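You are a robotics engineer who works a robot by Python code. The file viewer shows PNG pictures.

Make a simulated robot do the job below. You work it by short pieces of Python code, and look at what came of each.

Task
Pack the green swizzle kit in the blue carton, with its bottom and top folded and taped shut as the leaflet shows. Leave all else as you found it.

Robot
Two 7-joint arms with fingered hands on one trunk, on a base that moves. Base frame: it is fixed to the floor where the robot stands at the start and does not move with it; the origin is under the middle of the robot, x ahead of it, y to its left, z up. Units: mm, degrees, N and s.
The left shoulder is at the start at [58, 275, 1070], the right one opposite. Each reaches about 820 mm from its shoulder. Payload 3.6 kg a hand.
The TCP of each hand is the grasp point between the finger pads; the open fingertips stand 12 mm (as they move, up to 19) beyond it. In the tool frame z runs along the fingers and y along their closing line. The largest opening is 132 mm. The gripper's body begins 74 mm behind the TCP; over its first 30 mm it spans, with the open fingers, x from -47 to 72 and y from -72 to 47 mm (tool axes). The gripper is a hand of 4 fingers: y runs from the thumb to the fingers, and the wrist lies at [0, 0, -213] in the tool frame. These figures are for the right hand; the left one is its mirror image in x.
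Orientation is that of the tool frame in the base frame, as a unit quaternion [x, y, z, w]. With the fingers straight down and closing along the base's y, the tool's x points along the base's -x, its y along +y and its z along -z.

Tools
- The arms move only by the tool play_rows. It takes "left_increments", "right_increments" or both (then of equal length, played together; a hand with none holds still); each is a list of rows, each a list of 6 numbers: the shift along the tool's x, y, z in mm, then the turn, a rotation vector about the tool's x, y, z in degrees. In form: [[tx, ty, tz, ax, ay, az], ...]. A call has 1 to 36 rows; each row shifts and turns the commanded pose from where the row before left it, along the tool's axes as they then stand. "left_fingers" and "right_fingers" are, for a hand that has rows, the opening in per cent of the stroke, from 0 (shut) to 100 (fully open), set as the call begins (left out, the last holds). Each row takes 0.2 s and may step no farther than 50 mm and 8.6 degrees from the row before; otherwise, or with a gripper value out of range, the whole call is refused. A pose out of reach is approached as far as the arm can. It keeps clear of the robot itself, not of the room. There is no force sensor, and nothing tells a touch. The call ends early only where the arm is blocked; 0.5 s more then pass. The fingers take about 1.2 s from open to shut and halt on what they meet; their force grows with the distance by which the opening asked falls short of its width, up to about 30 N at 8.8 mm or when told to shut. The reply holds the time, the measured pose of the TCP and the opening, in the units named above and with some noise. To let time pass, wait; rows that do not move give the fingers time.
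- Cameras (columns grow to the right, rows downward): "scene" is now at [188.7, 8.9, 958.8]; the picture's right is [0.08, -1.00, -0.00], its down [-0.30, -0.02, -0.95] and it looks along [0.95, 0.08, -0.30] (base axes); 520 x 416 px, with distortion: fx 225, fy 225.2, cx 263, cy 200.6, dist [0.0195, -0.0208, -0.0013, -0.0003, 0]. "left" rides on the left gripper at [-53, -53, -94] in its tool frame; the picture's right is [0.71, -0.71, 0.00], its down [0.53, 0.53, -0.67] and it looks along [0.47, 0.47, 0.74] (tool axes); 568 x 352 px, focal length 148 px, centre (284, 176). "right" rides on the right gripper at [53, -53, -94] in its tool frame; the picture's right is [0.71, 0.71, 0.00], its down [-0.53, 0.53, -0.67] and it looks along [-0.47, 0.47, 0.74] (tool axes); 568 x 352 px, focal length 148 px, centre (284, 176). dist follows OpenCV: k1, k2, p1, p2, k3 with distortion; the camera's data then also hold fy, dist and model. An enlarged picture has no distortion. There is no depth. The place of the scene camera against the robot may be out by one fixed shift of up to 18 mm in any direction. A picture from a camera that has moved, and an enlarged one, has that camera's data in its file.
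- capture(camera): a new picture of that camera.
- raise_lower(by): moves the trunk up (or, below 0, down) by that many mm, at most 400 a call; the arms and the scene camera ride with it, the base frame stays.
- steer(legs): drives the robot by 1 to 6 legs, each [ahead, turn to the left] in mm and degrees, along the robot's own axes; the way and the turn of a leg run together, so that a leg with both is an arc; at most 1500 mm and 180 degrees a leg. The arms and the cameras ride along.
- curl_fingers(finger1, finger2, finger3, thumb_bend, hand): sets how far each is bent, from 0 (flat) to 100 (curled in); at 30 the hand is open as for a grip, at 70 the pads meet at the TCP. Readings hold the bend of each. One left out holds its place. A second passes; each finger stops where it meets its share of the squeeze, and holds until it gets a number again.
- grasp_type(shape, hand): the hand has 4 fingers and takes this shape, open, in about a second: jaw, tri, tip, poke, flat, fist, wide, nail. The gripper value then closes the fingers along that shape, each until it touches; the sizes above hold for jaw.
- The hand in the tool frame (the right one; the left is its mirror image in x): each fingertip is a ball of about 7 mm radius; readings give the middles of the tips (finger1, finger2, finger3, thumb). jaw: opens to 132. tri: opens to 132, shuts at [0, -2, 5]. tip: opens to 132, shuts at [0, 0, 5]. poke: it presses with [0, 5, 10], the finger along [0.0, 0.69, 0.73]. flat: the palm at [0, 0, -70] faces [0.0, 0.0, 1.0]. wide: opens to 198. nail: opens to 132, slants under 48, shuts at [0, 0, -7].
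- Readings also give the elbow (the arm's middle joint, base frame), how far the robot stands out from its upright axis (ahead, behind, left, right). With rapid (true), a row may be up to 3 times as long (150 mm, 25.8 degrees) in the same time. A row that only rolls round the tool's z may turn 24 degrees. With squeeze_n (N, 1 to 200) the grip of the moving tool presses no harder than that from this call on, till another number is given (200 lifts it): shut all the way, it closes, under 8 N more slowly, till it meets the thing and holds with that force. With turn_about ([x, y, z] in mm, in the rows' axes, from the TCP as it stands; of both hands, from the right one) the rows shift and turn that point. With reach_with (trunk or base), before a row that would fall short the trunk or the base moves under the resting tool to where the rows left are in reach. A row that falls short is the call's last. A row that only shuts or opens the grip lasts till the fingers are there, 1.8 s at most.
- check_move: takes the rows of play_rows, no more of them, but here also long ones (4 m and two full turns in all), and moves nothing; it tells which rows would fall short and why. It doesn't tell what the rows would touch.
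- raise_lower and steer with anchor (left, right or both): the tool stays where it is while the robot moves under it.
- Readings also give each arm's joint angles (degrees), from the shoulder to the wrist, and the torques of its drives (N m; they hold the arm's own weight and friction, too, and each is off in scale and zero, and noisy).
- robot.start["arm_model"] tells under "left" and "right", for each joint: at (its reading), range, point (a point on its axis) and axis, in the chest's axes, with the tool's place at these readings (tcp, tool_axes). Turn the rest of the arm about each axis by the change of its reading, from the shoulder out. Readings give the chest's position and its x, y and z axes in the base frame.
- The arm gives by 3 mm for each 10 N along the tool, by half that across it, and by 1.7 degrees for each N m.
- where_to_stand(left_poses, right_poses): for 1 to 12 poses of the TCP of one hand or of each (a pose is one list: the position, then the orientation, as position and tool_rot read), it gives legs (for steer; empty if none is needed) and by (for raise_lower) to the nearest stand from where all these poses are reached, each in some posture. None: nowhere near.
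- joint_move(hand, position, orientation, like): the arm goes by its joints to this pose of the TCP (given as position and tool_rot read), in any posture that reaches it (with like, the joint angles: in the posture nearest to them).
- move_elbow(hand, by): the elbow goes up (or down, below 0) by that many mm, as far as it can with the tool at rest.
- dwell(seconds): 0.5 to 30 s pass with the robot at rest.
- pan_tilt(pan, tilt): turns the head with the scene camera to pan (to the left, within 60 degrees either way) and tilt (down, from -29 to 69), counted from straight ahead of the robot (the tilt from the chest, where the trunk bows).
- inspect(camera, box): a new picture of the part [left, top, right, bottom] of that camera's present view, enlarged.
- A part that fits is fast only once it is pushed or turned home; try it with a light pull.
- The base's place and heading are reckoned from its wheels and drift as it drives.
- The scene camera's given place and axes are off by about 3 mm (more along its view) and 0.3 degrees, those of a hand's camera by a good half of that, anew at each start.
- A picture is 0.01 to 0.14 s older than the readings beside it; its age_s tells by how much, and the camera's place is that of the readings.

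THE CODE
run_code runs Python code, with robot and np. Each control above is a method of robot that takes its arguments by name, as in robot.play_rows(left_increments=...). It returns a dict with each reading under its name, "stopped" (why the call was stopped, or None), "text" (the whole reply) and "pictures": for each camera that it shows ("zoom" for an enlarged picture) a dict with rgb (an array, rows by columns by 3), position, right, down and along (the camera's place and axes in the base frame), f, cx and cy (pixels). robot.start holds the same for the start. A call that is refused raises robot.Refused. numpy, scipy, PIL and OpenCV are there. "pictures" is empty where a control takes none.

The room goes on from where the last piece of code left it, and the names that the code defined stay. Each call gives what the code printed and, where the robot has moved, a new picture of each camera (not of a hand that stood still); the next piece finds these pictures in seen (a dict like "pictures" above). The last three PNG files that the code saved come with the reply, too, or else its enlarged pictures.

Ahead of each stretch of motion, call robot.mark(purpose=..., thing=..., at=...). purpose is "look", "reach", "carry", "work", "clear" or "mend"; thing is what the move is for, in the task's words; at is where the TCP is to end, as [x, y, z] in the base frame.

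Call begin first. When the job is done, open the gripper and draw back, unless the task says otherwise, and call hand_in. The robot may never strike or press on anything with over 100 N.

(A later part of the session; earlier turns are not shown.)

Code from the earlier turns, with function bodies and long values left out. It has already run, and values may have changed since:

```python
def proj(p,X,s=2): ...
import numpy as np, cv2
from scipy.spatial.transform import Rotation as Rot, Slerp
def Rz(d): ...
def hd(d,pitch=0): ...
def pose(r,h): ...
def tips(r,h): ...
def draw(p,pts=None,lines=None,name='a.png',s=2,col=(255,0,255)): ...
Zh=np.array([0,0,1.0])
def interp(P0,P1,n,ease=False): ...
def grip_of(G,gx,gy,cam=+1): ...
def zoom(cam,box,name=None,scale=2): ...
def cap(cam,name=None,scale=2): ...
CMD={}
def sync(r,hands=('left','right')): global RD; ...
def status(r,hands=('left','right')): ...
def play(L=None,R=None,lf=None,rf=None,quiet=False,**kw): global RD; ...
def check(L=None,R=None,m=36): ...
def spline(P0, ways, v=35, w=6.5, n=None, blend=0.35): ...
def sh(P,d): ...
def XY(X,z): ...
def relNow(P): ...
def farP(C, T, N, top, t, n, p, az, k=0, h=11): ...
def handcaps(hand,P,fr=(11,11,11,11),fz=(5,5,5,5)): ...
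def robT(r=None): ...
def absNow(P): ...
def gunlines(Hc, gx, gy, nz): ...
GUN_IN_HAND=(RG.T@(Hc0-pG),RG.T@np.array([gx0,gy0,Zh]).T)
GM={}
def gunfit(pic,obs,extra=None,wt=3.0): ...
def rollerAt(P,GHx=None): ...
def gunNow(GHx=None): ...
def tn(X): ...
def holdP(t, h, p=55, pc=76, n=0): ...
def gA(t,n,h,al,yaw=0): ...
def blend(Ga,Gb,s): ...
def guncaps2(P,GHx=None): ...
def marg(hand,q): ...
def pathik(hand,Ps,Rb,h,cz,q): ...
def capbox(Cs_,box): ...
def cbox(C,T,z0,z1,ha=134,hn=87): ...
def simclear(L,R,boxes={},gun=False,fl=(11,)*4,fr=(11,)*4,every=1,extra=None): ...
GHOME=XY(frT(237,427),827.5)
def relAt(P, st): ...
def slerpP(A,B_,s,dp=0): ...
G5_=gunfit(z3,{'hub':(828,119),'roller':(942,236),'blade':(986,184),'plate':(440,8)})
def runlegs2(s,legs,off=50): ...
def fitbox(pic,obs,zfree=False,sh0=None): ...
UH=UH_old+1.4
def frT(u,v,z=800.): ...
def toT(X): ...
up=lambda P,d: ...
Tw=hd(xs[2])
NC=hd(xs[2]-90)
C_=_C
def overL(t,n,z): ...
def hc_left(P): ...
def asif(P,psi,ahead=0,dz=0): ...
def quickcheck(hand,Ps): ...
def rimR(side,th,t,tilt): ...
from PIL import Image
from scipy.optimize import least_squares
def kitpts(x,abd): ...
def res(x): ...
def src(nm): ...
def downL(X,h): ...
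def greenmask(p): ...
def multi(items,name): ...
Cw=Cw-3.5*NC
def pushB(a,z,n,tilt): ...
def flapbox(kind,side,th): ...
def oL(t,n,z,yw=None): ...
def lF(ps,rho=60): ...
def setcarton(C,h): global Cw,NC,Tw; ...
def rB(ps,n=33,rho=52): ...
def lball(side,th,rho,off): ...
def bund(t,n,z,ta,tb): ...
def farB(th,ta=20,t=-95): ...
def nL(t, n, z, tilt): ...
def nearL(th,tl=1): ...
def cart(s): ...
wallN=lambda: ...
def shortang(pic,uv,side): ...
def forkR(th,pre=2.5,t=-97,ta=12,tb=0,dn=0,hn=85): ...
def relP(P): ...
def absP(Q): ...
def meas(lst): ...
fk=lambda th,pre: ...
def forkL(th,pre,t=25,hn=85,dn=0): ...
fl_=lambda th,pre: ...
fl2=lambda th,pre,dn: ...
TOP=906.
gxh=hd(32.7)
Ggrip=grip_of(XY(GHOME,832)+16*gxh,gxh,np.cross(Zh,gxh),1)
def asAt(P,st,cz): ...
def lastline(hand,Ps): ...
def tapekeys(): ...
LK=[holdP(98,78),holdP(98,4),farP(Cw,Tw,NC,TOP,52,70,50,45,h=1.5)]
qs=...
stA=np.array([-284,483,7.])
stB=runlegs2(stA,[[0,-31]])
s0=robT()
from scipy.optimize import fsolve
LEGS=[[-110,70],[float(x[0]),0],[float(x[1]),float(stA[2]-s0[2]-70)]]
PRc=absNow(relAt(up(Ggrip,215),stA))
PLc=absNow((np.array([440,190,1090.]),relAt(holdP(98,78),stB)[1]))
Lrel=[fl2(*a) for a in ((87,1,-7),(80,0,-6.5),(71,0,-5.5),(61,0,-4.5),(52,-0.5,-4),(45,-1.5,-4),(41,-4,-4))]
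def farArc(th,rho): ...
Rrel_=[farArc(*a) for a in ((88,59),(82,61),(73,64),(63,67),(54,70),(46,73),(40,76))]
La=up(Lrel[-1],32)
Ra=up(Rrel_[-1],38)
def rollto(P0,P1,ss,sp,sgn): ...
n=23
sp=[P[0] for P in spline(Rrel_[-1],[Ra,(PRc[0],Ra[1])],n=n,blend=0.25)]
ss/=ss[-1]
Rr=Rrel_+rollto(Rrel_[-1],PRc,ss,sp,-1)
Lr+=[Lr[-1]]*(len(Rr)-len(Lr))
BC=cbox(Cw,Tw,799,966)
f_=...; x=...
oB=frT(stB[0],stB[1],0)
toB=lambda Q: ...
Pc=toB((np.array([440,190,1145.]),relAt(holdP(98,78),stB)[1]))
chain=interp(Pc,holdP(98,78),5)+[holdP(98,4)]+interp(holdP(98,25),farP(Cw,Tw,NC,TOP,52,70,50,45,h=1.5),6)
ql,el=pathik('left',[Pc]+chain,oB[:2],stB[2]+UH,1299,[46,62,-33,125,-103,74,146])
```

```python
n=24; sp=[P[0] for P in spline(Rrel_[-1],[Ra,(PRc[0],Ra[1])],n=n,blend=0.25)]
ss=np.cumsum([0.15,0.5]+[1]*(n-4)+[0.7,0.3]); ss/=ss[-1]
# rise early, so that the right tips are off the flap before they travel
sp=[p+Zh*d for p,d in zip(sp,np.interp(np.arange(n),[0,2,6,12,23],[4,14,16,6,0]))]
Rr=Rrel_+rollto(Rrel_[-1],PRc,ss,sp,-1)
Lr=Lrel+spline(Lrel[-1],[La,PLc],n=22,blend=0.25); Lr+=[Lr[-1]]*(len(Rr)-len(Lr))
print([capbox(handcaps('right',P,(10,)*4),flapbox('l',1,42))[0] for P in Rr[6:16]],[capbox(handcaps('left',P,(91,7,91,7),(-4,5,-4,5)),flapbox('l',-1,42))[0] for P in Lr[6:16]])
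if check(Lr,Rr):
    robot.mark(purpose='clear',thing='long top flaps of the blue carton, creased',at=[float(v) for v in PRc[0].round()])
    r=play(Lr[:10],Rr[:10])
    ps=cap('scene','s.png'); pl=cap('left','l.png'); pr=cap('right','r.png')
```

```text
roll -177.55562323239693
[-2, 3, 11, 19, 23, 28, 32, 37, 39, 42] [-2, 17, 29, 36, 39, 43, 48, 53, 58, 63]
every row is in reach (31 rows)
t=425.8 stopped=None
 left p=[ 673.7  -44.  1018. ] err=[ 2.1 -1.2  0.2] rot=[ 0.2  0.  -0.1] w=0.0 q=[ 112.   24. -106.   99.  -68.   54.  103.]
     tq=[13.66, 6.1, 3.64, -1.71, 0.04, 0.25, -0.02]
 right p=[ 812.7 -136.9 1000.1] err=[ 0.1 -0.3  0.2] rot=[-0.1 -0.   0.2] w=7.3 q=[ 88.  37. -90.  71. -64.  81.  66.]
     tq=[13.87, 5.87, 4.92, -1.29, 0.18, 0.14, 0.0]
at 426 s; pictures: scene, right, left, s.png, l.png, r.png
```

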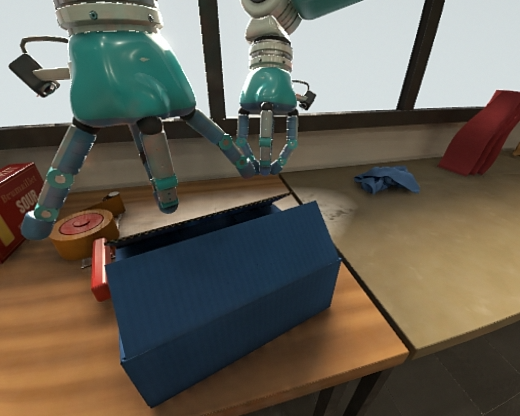

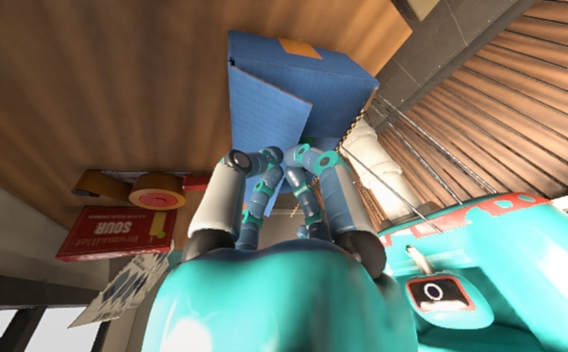

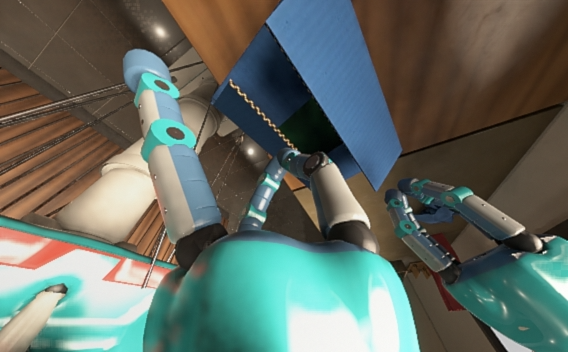

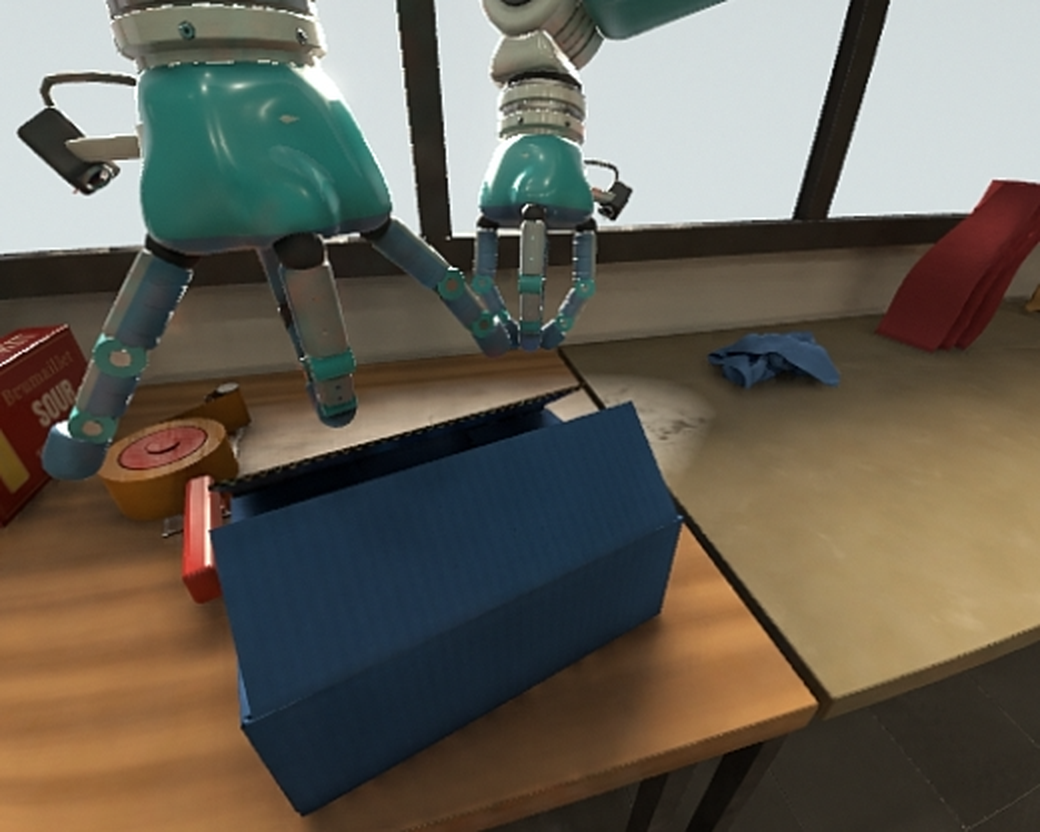

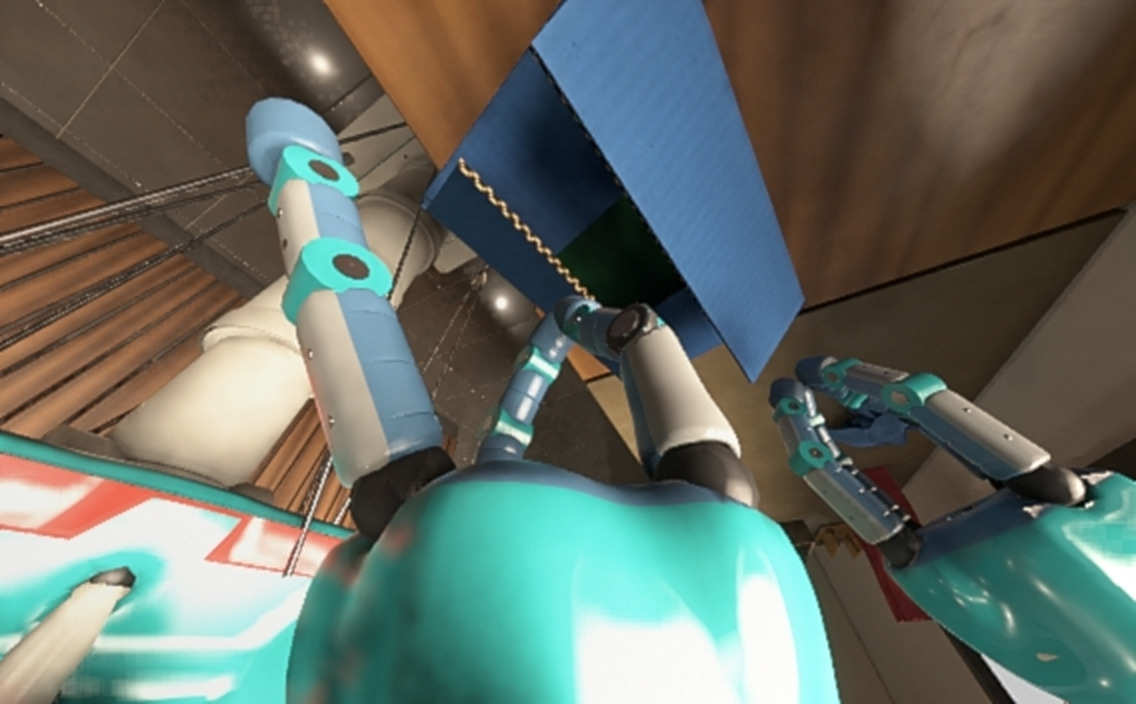

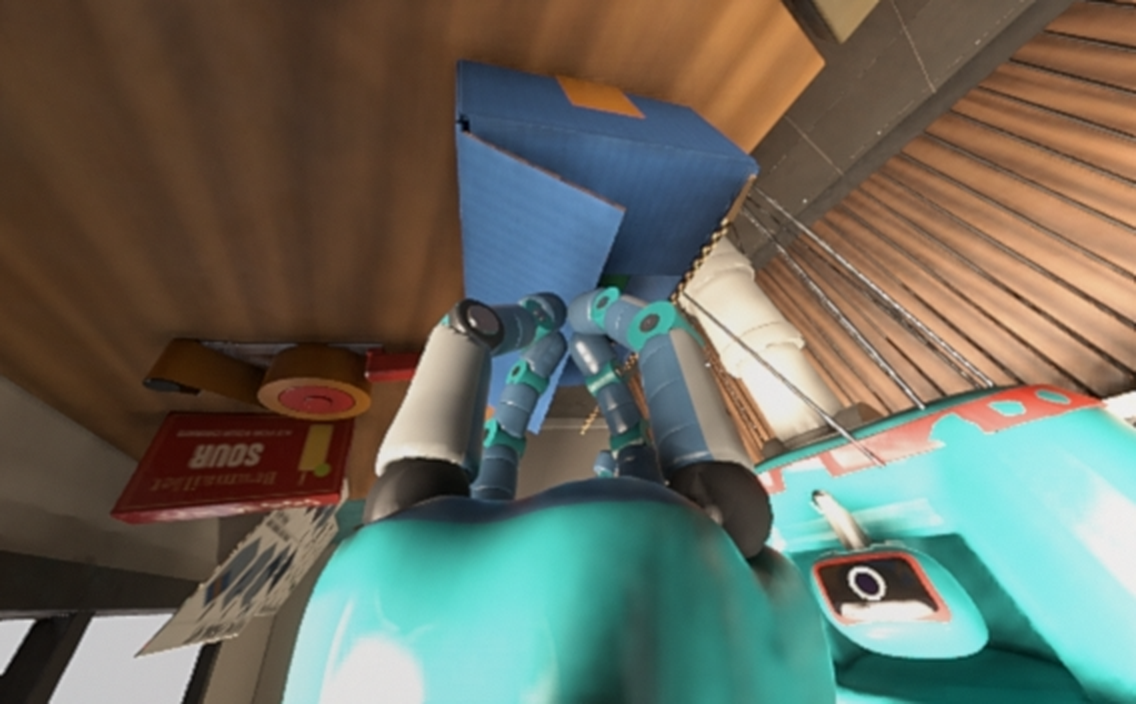

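```python
robot.mark(purpose='reach',thing='tape gun',at=[float(v) for v in Ggrip[0].round()])
RD=robot.grasp_type(shape='jaw',hand='left')
r=play(Lr[10:],Rr[10:],lf=76,rf=50)
if not RD['stopped']:
    s0=robT(); a0,t0=-80,85
    f_=lambda x:(runlegs2(s0,[[a0,t0],[x[0],0],[x[1],stA[2]-s0[2]-t0]])-stA)[:2]
    x=fsolve(f_,[250,50]); LEGS=[[a0,t0],[float(x[0]),0],[float(x[1]),float(stA[2]-s0[2]-t0)]]; print(LEGS)
    RD=robot.steer(legs=LEGS); print(RD['stopped'],robT(RD),RD['chest position']); sync(RD); HEAD=RD['robot x, y, heading'][2]; status(RD)
    ps=cap('scene'); pr=cap('right')
    LN=[[frT(0,0),frT(0,1229),frT(615,1229),frT(615,0),frT(0,0)]]+gunlines(XY(GHOME,828),gxh,np.cross(Zh,gxh),Zh)+[[XY(Cw+a*133*Tw+b*86.5*NC,z) for a,b in ((1,1),(1,-1),(-1,-1),(-1,1),(1,1))] for z in (799,903)]
    draw(C_(ps),lines=LN,name='s.png'); draw(C_(pr),lines=LN,name='r.png')
```

```text
t=431.4 stopped=None
 left p=[ 672.   157.5 1090.1] err=[ 1.9 -0.6  0.1] rot=[-0.1  0.1 -0.1] w=99.7 q=[ 116.   74. -123.  125.  -86.   23.  150.]
     tq=[11.02, 2.37, 3.49, -1.05, 0.03, -0.14, -0.04]
 right p=[ 854.2 -115.2 1046.6] err=[-0.5  0.3 -0.4] rot=[ 0.   0.2 -0. ] w=65.5 q=[ 89.  36. -79.  74. -84.  85. -88.]
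     tq=[14.09, 7.14, 4.91, -0.54, 0.0, 0.0, 0.06]
[[-80, 85], [240.92089199393385, 0], [44.45319555479253, -77.53999999999999]]
None [-279.5  498.5    6.1] [243.3, 67.4, 1245.3]
t=440.5 stopped=None
 left p=[ 566.6  418.  1089.6] err=[0. 0. 0.] rot=[0. 0. 0.] w=99.7 q=[ 118.   73. -125.  125.  -85.   22.  149.]
     tq=[10.54, 1.61, 3.77, -1.26, -0.06, -0.23, -0.01]
 right p=[ 779.6  168.2 1048. ] err=[0. 0. 0.] rot=[0. 0. 0.] w=65.6 q=[ 90.  36. -81.  74. -83.  84. -88.]
     tq=[13.72, 5.78, 5.0, -0.94, 0.01, 0.03, -0.01]
at 440 s; pictures: scene, right, left, s.png, r.png
```

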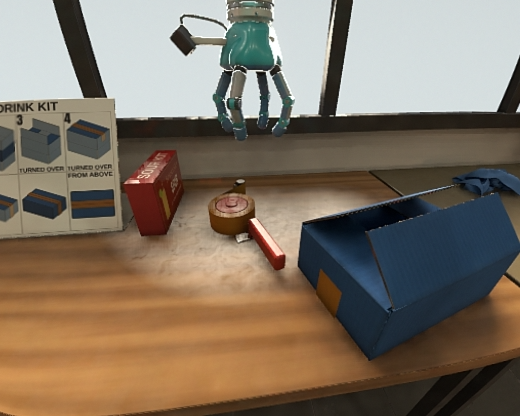

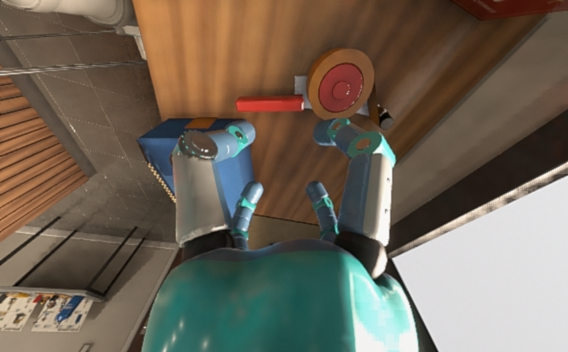

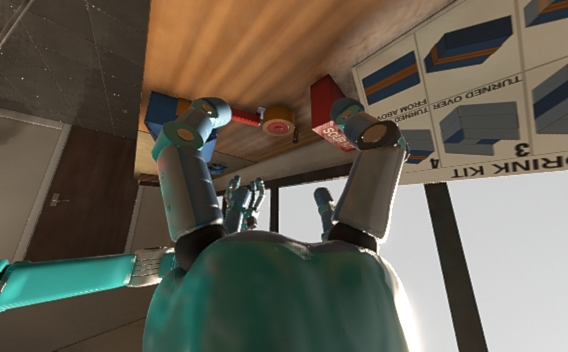

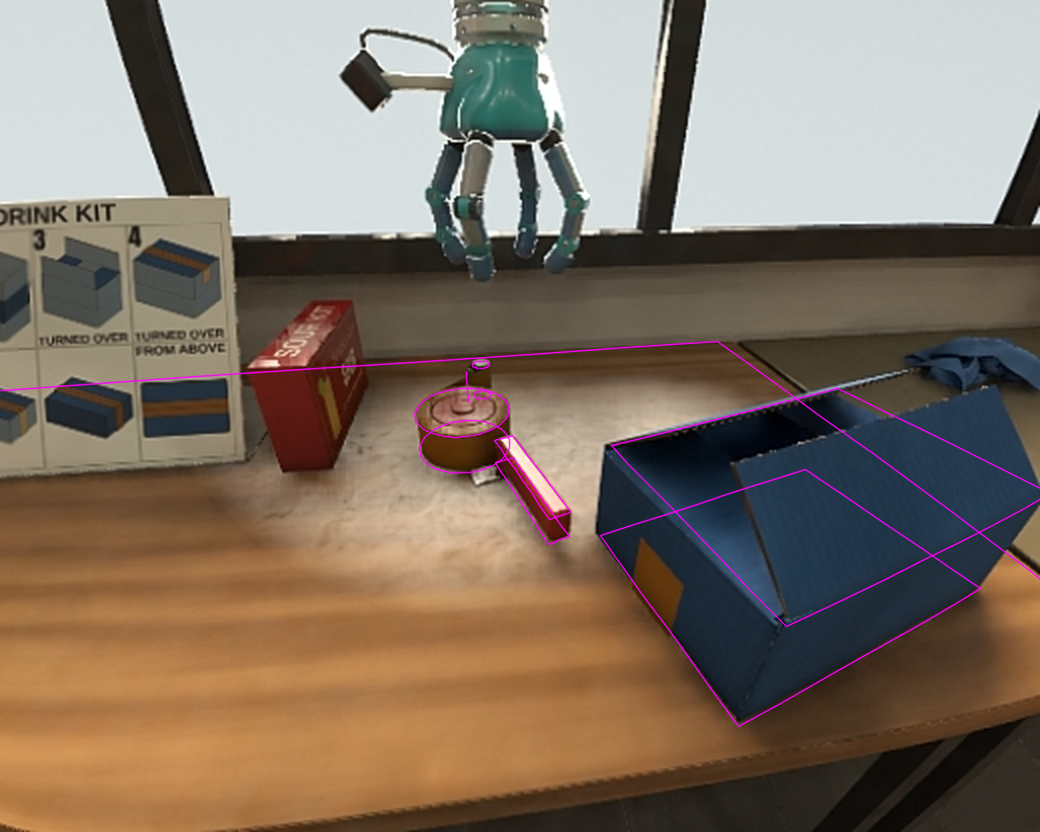

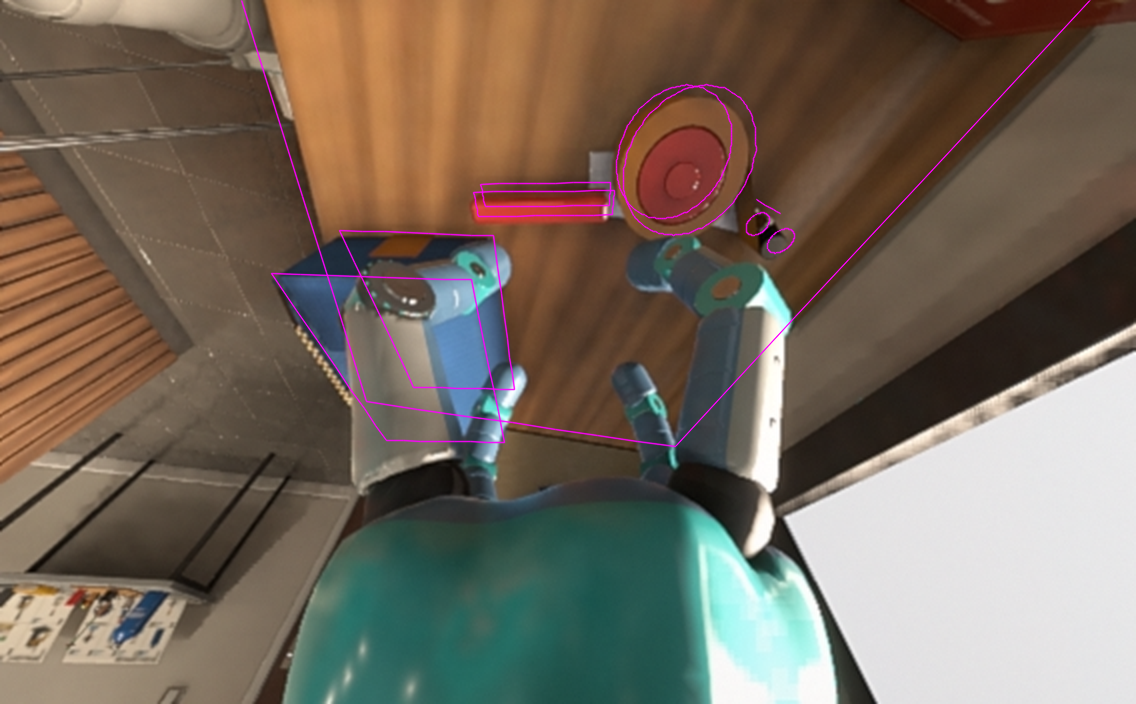

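```python
ZG=zoom('scene',[190,165,310,285],'z1.png'); ZR=zoom('right',[225,35,405,140],'z2.png'); ZLf=zoom('left',[345,0,568,190],None)
im=Image.fromarray(np.asarray(ZLf['rgb']).astype(np.uint8)).rotate(170,expand=True,resample=Image.BICUBIC); im=im.resize((im.width*2,im.height*2),Image.LANCZOS); im.save('z3.png')
```

```text
at 440 s; pictures: z1.png, z2.png, z3.png
```

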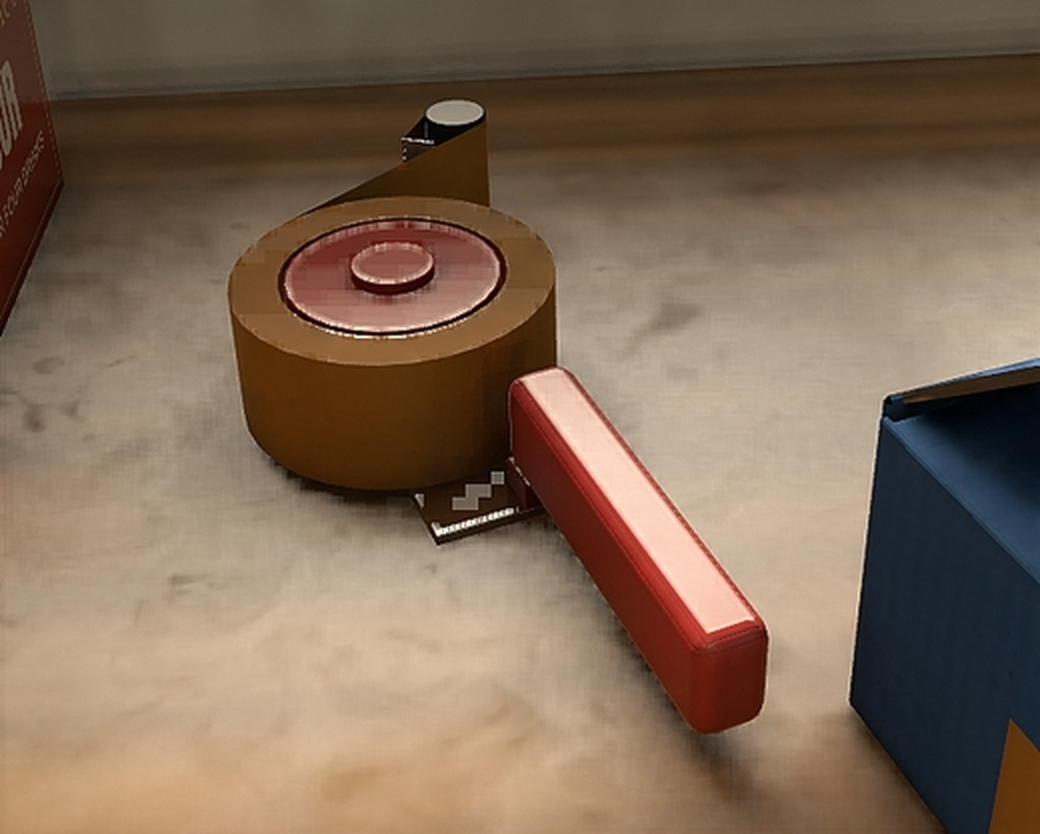

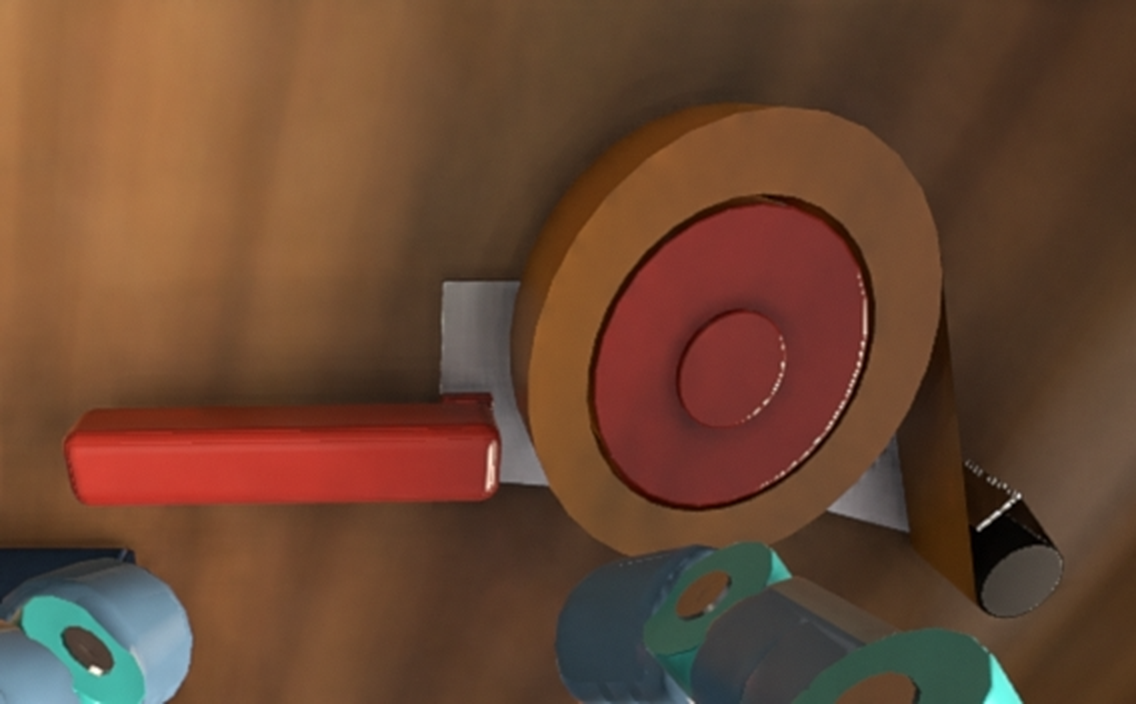

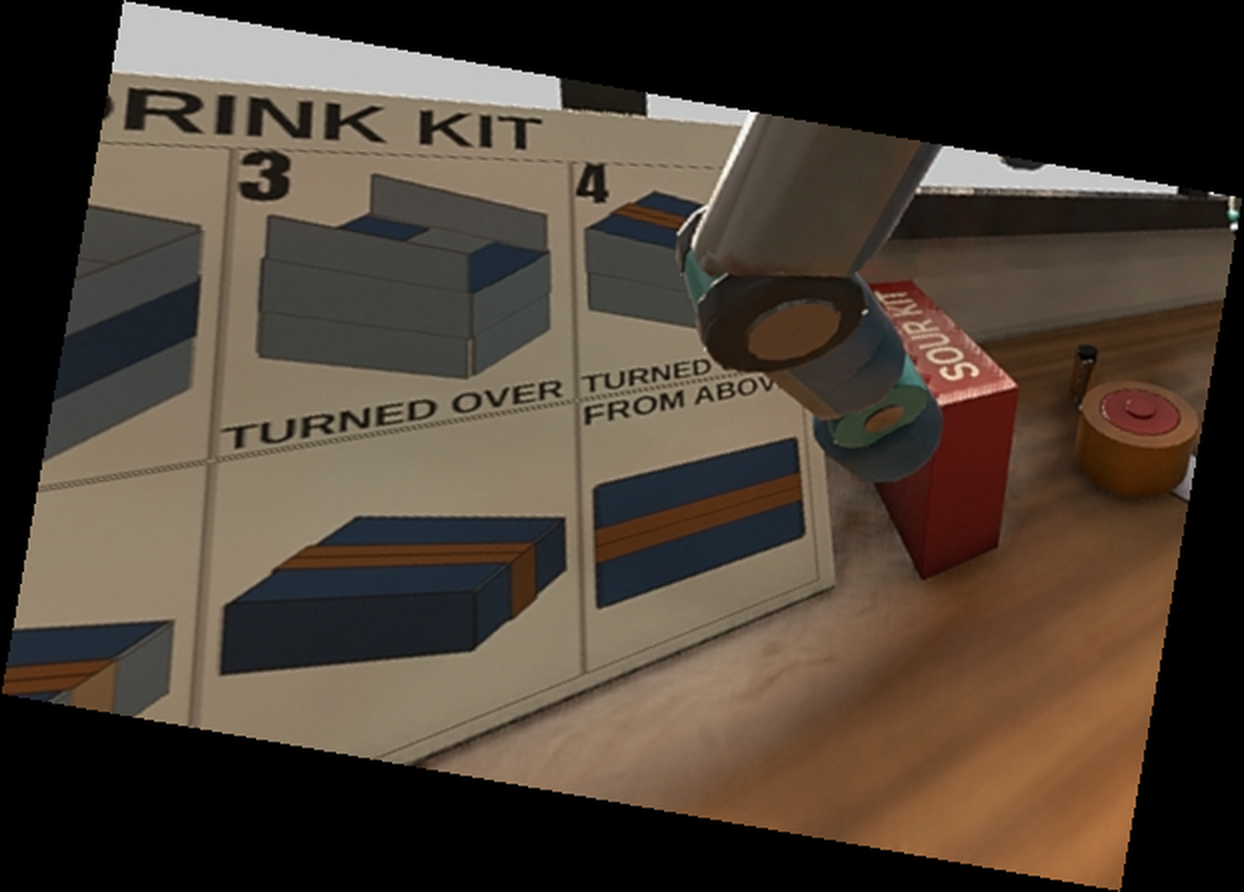

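```python
print({k:np.round(v,1) for k,v in GM.items()})
G_,R_=C_(ZG),C_(ZR)
def fitgun(pc,obs):
    def res(x):
        gx=hd(x[2]); Rw=np.array([gx,np.cross(Zh,gx),Zh]).T; o=np.array([x[0],x[1],828.])
        return np.concatenate([proj(pc,o+Rw@np.array(GM[k] if isinstance(k,str) else k,float))[0]-uv for k,uv in obs])
    s=least_squares(res,[GHOME[0],GHOME[1],32.7]); print(s.x.round(1),s.fun.round(0)); return s.x
xr=fitgun(R_,[('hub',(731,368)),('roller',(1020,580)),('plate',(443,281)),((-64,0,15),(72,470)),((64,0,15),(495,468))])
xs=fitgun(G_,[('hub',(392,264)),('roller',(455,112)),((-64,0,15),(731,638)),((64,0,15),(542,375))])
print(GHOME)
Hc0=np.array([xr[0],xr[1],828.]); gx0=hd(xr[2]); gy0=np.cross(Zh,gx0)
print('GUN_IN_HAND grip point',(-GUN_IN_HAND[1].T@GUN_IN_HAND[0]).round(1))
G=grip_of(Hc0+16*gx0+Zh*3,gx0,gy0,1)
W=spline(CMD['right'],[up(G,62)],v=28); W2=interp(W[-1],G,4,True)
x=fitbox(ps,[((133,-86.5,799),(739,719)),((133,86.5,799),(597,532)),((-133,-86.5,799),(981,587)),((133,86.5,903),(607,448)),((133,-86.5,903),(783,622))],zfree=True)
BC=cbox(Cw,Tw,799,906); 
simclear(None,W+W2,{'carton':BC,'far':flapbox('l',1,54)},fl=(57,)*4,fr=(40,)*4); print(check(None,W+W2))
```

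```text
{'hub': array([124.9,  28.3,  28.5]), 'roller': array([230. , -31.9,  26. ]), 'blade': array([218.3,  -7.1,  25. ]), 'plate': array([ 48.8,  40.1, -25.5])}
[764.8 141.1  32.6] [ 3. -0.  0. -0. -1.  3. -3. -0. -0. -2.]
[765.7 147.8  32.2] [-2. -3.  2.  0.  3.  3. -3. -4.]
[764.8 150.1 827.5]
GUN_IN_HAND grip point [15.8  0.4  2.3]
centre [729.6 -81.3] table [143.7 209.3] T head 119.5 (table 101.9) shear 2.0 dz -2.3 res [-2.  1.  0.  3. -1.  1.  1. -2.  1. -1.]
   ik left ((0,), 0)
   margin left ((18,), 0)
   ik right ((0,), 0)
   margin right ((38,), 0)
   right-body ((222, 'fore', 'chest'), 9)
   right-carton ((24, 'f3p'), 7)
   right-far ((25, 'f3p'), 7)
   L-R ((164, 'f2', 'cam'), 0)
   q end [  46.   62.  -33.  124. -102.   74.  145.] [ 72.  25. -90.  60. -94.  65. -93.]
every row is in reach (10 rows)
True
at 440 s; pictures: scene
```

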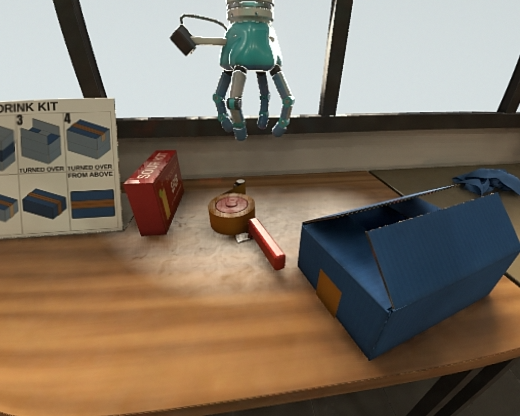

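```python
G=grip_of(Hc0+16*gx0+2*gy0+Zh*3,gx0,gy0,1)
W=spline(CMD['right'],[up(G,50)],v=28)
robot.mark(purpose='reach',thing='tape gun',at=[float(v) for v in G[0].round()])
r=play(None,W)
ZR=zoom('right',[170,20,568,267],None); draw(C_(ZR),lines=gunlines(Hc0,gx0,gy0,Zh),name='a.png'); ZR2=zoom('right',[170,20,568,267],'b.png')
ZG=zoom('scene',[190,140,330,285],None); draw(C_(ZG),pts=list(tips(RD,'right')),name='c.png');
```

```text
t=442.7 stopped=None
 right p=[778.4 152.2 882.8] err=[1.2 0.8 1.8] rot=[ 0.   0.2 -0.1] w=65.6 q=[ 76.  30. -87.  68. -93.  70. -90.]
     tq=[14.05, 5.13, 4.72, -0.5, 0.04, 0.07, 0.0]
at 443 s; pictures: scene, right, a.png, b.png, c.png
```

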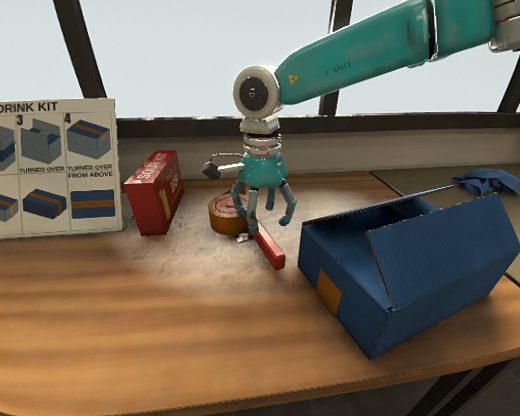

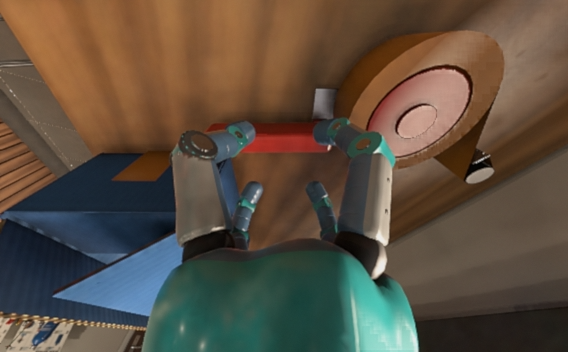

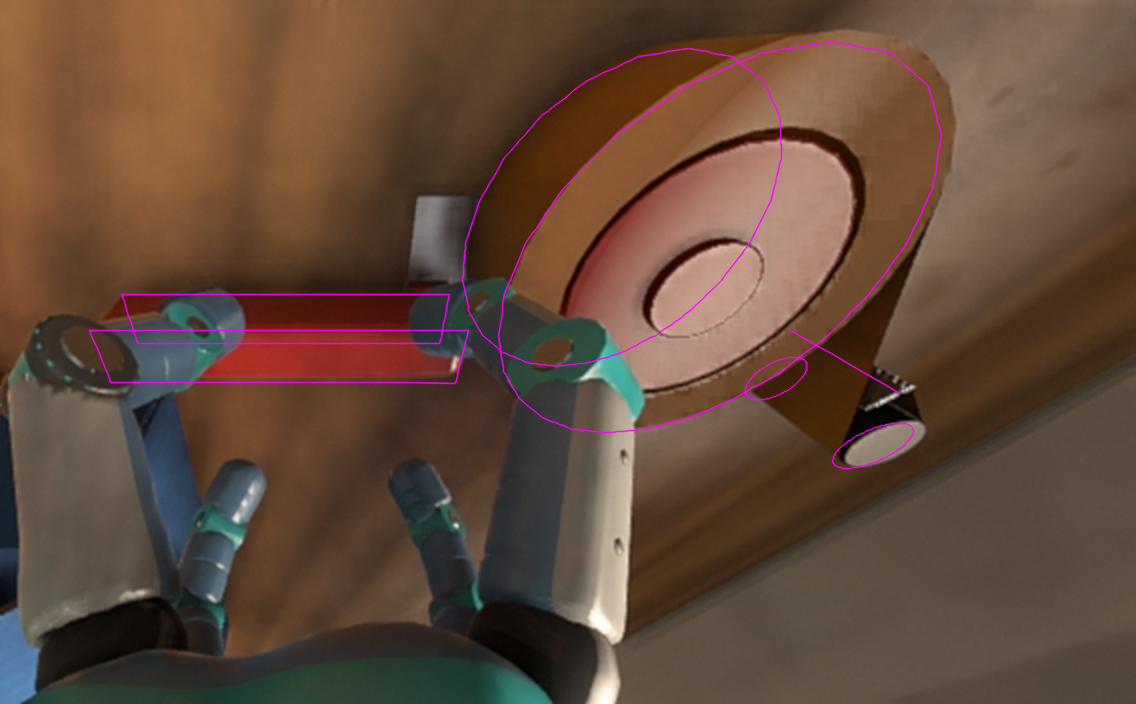

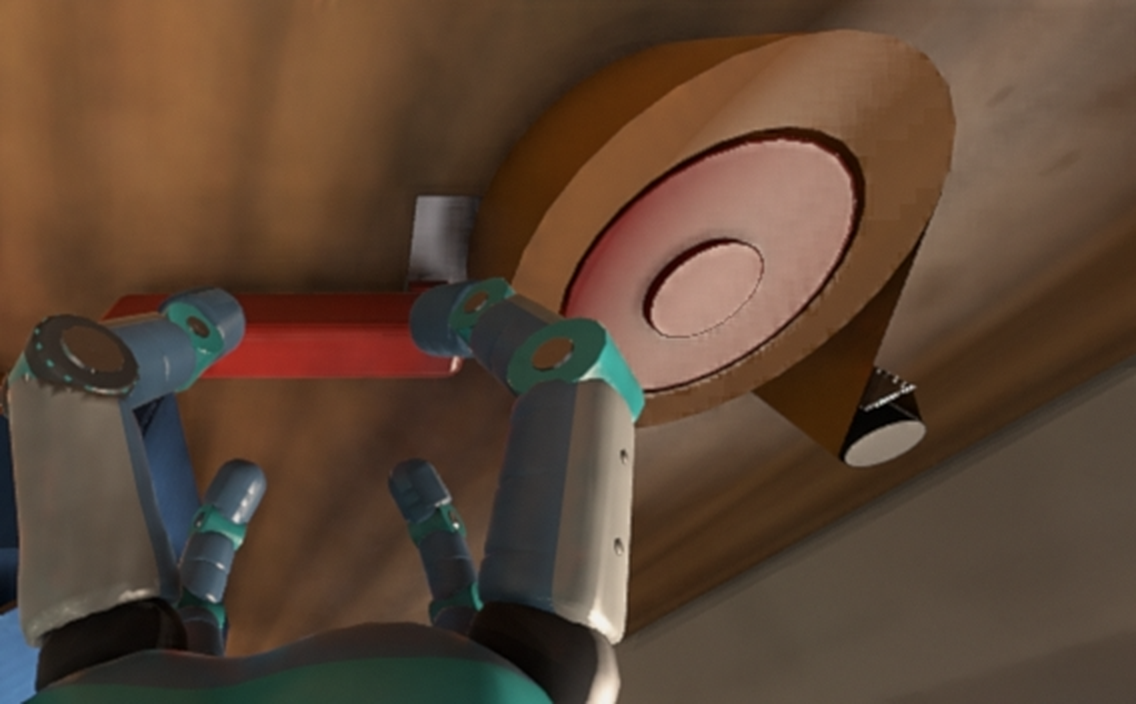

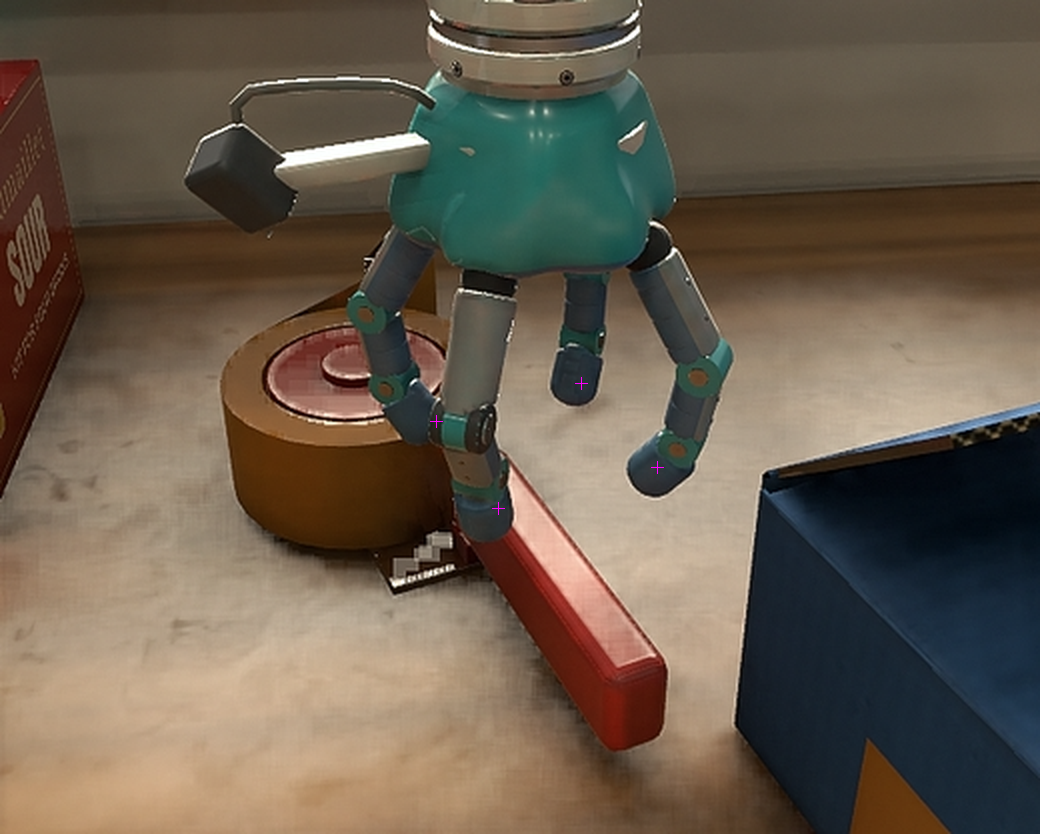

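```python
xr=fitgun(C_(ZR2),[('hub',(707,292)),('roller',(885,443)),('plate',(417,196)),((64,-10.5,15),(458,378))])
Hc0=np.array([xr[0],xr[1],828.]); gx0=hd(xr[2]); gy0=np.cross(Zh,gx0)
G=grip_of(Hc0+15.5*gx0+Zh*2.0,gx0,gy0,1); G=sh(G,[-0.8,-0.5,0])
r=play(None,interp(CMD['right'],G,4,True))
gunrel=lambda X:np.array([(X-Hc0)@gx0,(X-Hc0)@gy0,X[2]])
print(gunrel(pose(RD,'right')[0]).round(1),np.array([gunrel(x) for x in tips(RD,'right')]).round(1))
ZR=zoom('right',[170,20,568,267],None); draw(C_(ZR),lines=gunlines(Hc0,gx0,gy0,Zh),name='a.png');
```

```text
[764.  142.4  32.5] [ 2. -2. -1.  0.  0.  2. -2.  1.]
t=443.9 stopped=None
 right p=[777.5 148.4 830.2] err=[ 1.3 -1.9  0.2] rot=[-0.1  0.1 -0. ] w=65.6 q=[ 71.  26. -89.  61. -95.  66. -93.]
     tq=[13.78, 5.66, 4.03, 0.13, -0.03, -0.03, 0.05]
[ 14.6  -2.3 830.2] [[ 41.4  25.  825.1]
 [ 42.3 -30.7 825.6]
 [-14.2 -30.  825.8]
 [-12.7  25.2 825.4]]
at 444 s; pictures: scene, right, a.png
```

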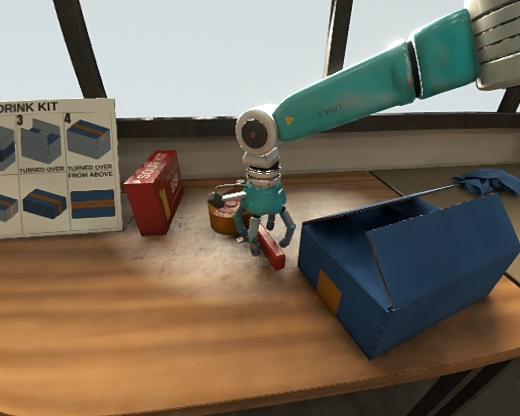

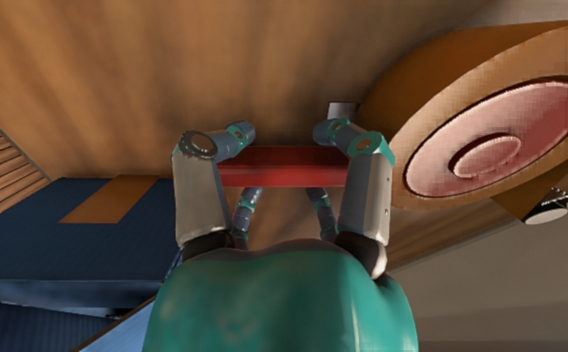

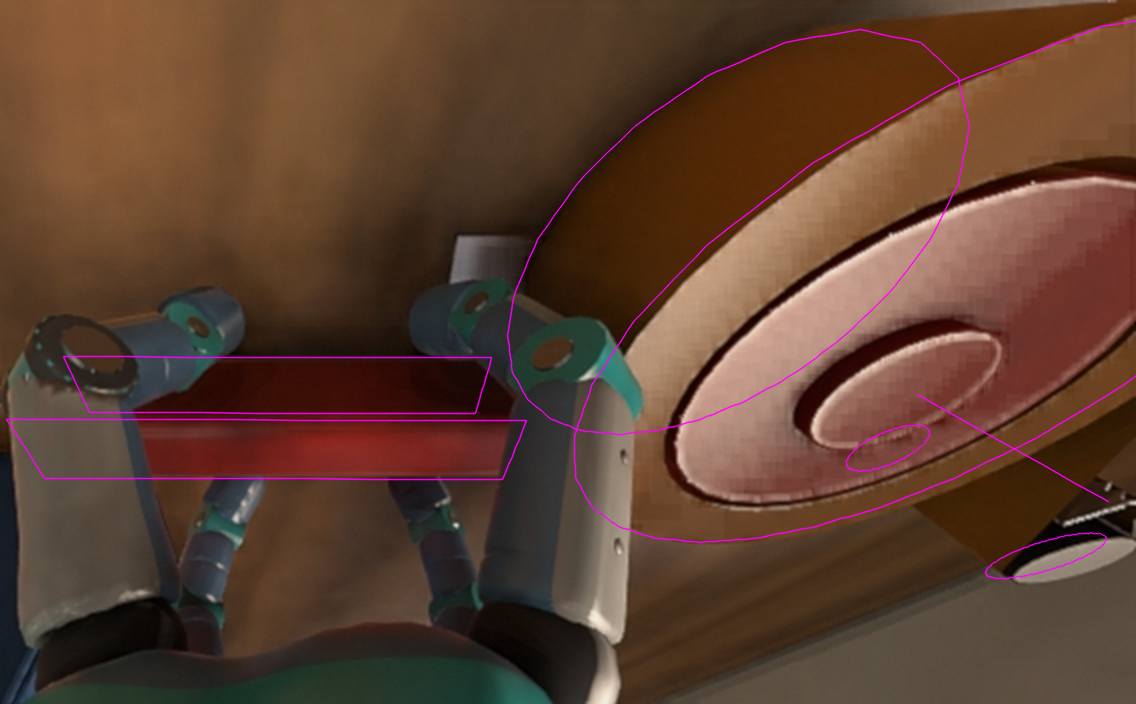

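```python
G2=sh(CMD['right'],2.5*gy0+0.8*gx0)
r=play(None,[G2]*5,rf=0)
print(gunrel(pose(RD,'right')[0]).round(1),np.array([gunrel(x) for x in tips(RD,'right')]).round(1),RD['right_bend'])
Z=zoom('right',[360,100,568,352],'z.png'); draw(C_(Z),lines=gunNow(GUN_IN_HAND),name='a.png');
```

```text
t=445.4 stopped=None
 right p=[776.1 151.6 830.2] err=[ 0.6 -1.2  0.2] rot=[ 0.   0.2 -0.1] w=30.4 q=[ 71.  25. -89.  61. -95.  66. -93.]
     tq=[13.65, 5.9, 3.83, 0.07, 0.01, 0.09, 0.02]
[ 15.2   1.2 830.2] [[ 32.2  18.8 823.5]
 [ 31.3 -14.5 823.8]
 [ -1.4 -15.2 823.3]
 [ -1.7  18.1 825.1]] [60.0, 60.0, 60.0, 61.0]
at 445 s; pictures: scene, right, z.png, a.png
```

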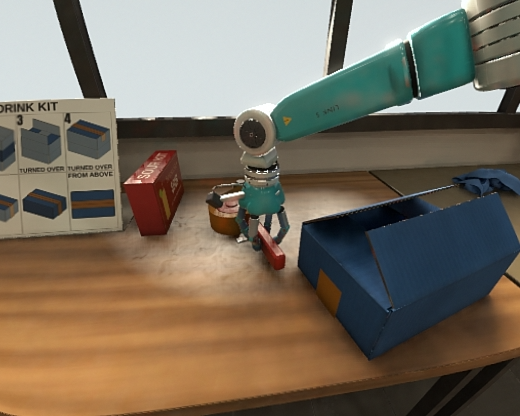

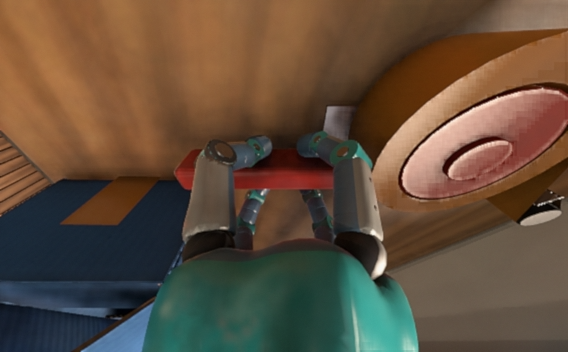

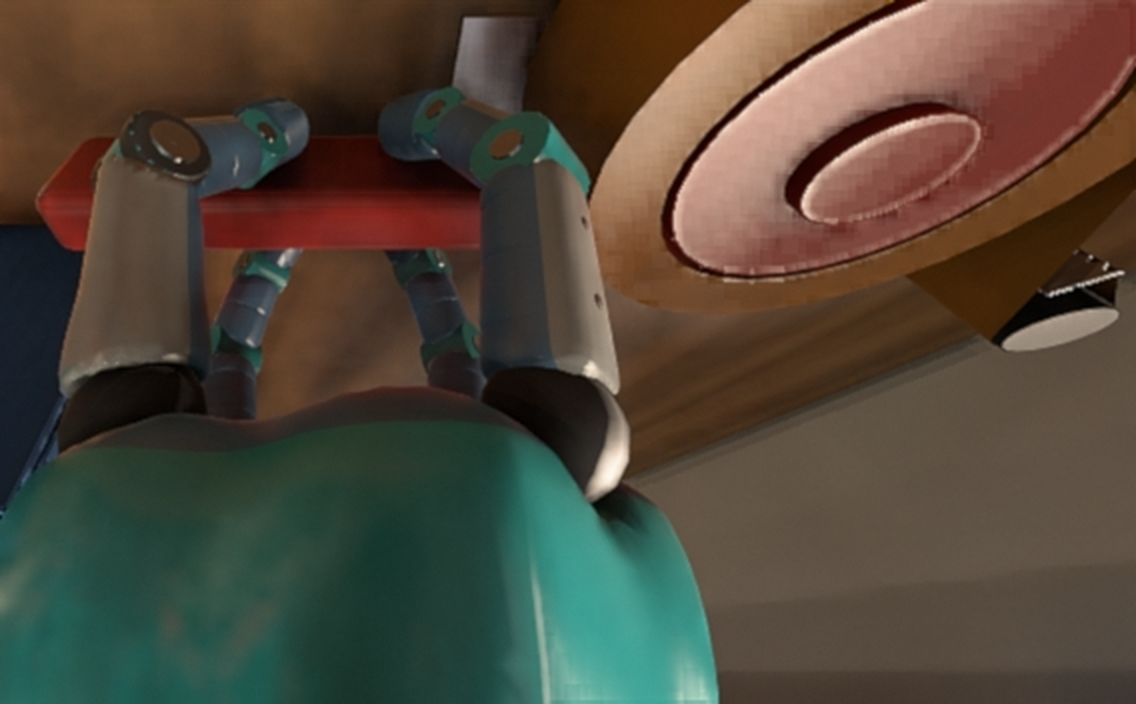

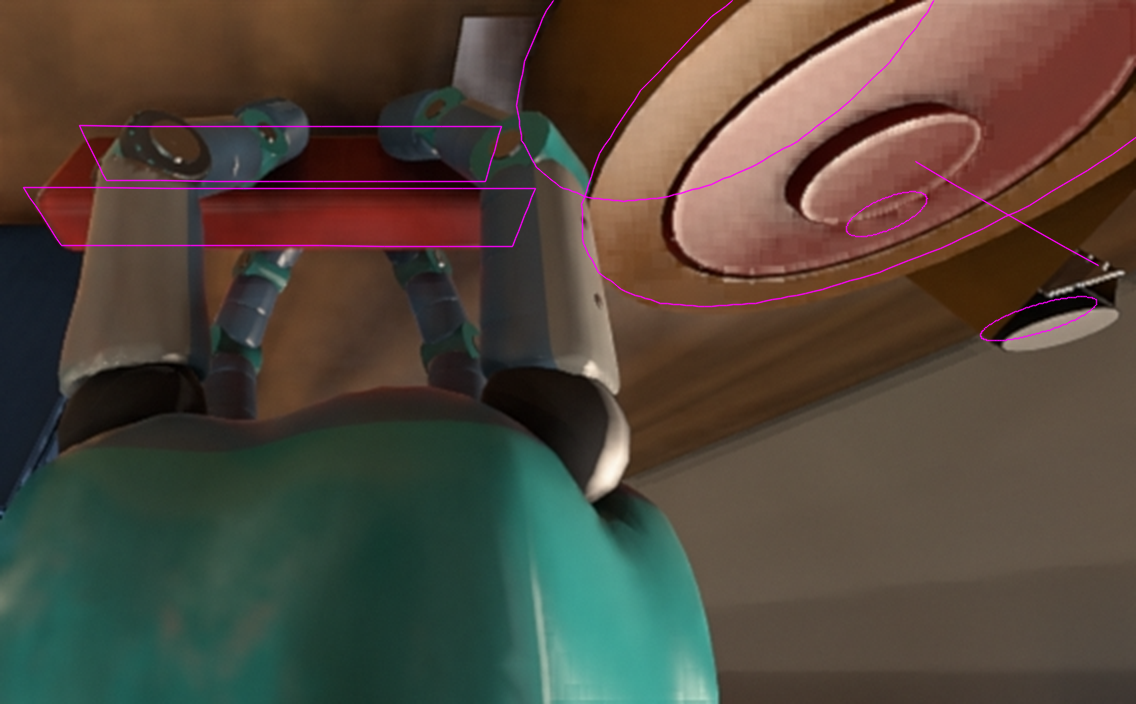

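```python
G0_=gunfit(Z,{'hub':(892,167),'roller':(1059,329),'blade':(1122,273),'plate':(463,17)})
GH=blend(G0_,G5_,0.5)
sA=robT(); turn=-24-sA[2]; stB=runlegs2(sA,[[0,turn]]); print(turn,stB.round(1))
DZ=54
Pst=gA(-182,0,75,-8)
Ptr=asif(Pst,turn,dz=0); print('roller at A',toT(rollerAt(Ptr)).round(),relNow(Ptr)[0].round())
P0=up(CMD['right'],DZ)
Wp=spline(P0,[slerpP(P0,Ptr,0.08,Zh*75),slerpP(P0,Ptr,0.45,Zh*70),Ptr],v=32,w=7.5)
print(len(Wp),[round(min(min(c[1][2],c[2][2])-c[3] for c in guncaps2(P))) for P in Wp])
KITB=cbox(frT(420,666,0),hd(UH),799,930,105,30)
BCf=cbox(Cw,Tw,799,966)
print([capbox(guncaps2(P)+handcaps('right',P,(23,)*4),BCf)[0] for P in Wp]); print([capbox(guncaps2(P),KITB)[0] for P in Wp])
Wl=[up(P,-DZ) for P in Wp]
simclear(None,Wl,{},gun=True,fl=(57,)*4,fr=(23,)*4); print(check(None,Wl))
print([capbox(guncaps2(asif(Pst,turn*s)),BCf)[0] for s in np.linspace(0,1,8)])
```

```text
rot about gx,gy,nz [-0.2 -0.7  0.1] shift [-0.1 -0.8 -0. ] res [ 0.5 -0.   0.5  0.3 -0.7 -0.1 -0.2 -0.9]
-30.14 [-275.5  524.2  -24. ]
roller at A [362. 302. 981.] [ 652. -315. 1188.]
24 [854, 879, 897, 909, 913, 914, 914, 915, 915, 915, 915, 914, 912, 910, 909, 910, 911, 915, 920, 926, 934, 944, 955, 968]
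[19, 18, 19, 31, 45, 60, 77, 94, 111, 124, 137, 144, 146, 149, 151, 155, 148, 138, 130, 123, 118, 115, 114, 116]
[118, 126, 136, 151, 169, 187, 207, 226, 245, 264, 281, 298, 313, 325, 332, 339, 346, 348, 349, 342, 333, 325, 316, 308]
   ik left ((0,), 0)
   margin left ((18,), 0)
   ik right ((0,), 0)
   margin right ((44,), 6)
   right-body ((230, 'fore', 'chest'), 0)
   L-R ((216, 'f2', 'cam'), 1)
   q end [  46.   61.  -33.  124. -102.   75.  145.] [ 43.  64. -42.  83. -24.  15. -29.]
every row is in reach (24 rows)
True
[38, 14, 2, 3, 30, 61, 90, 116]
at 445 s; pictures: scene
```

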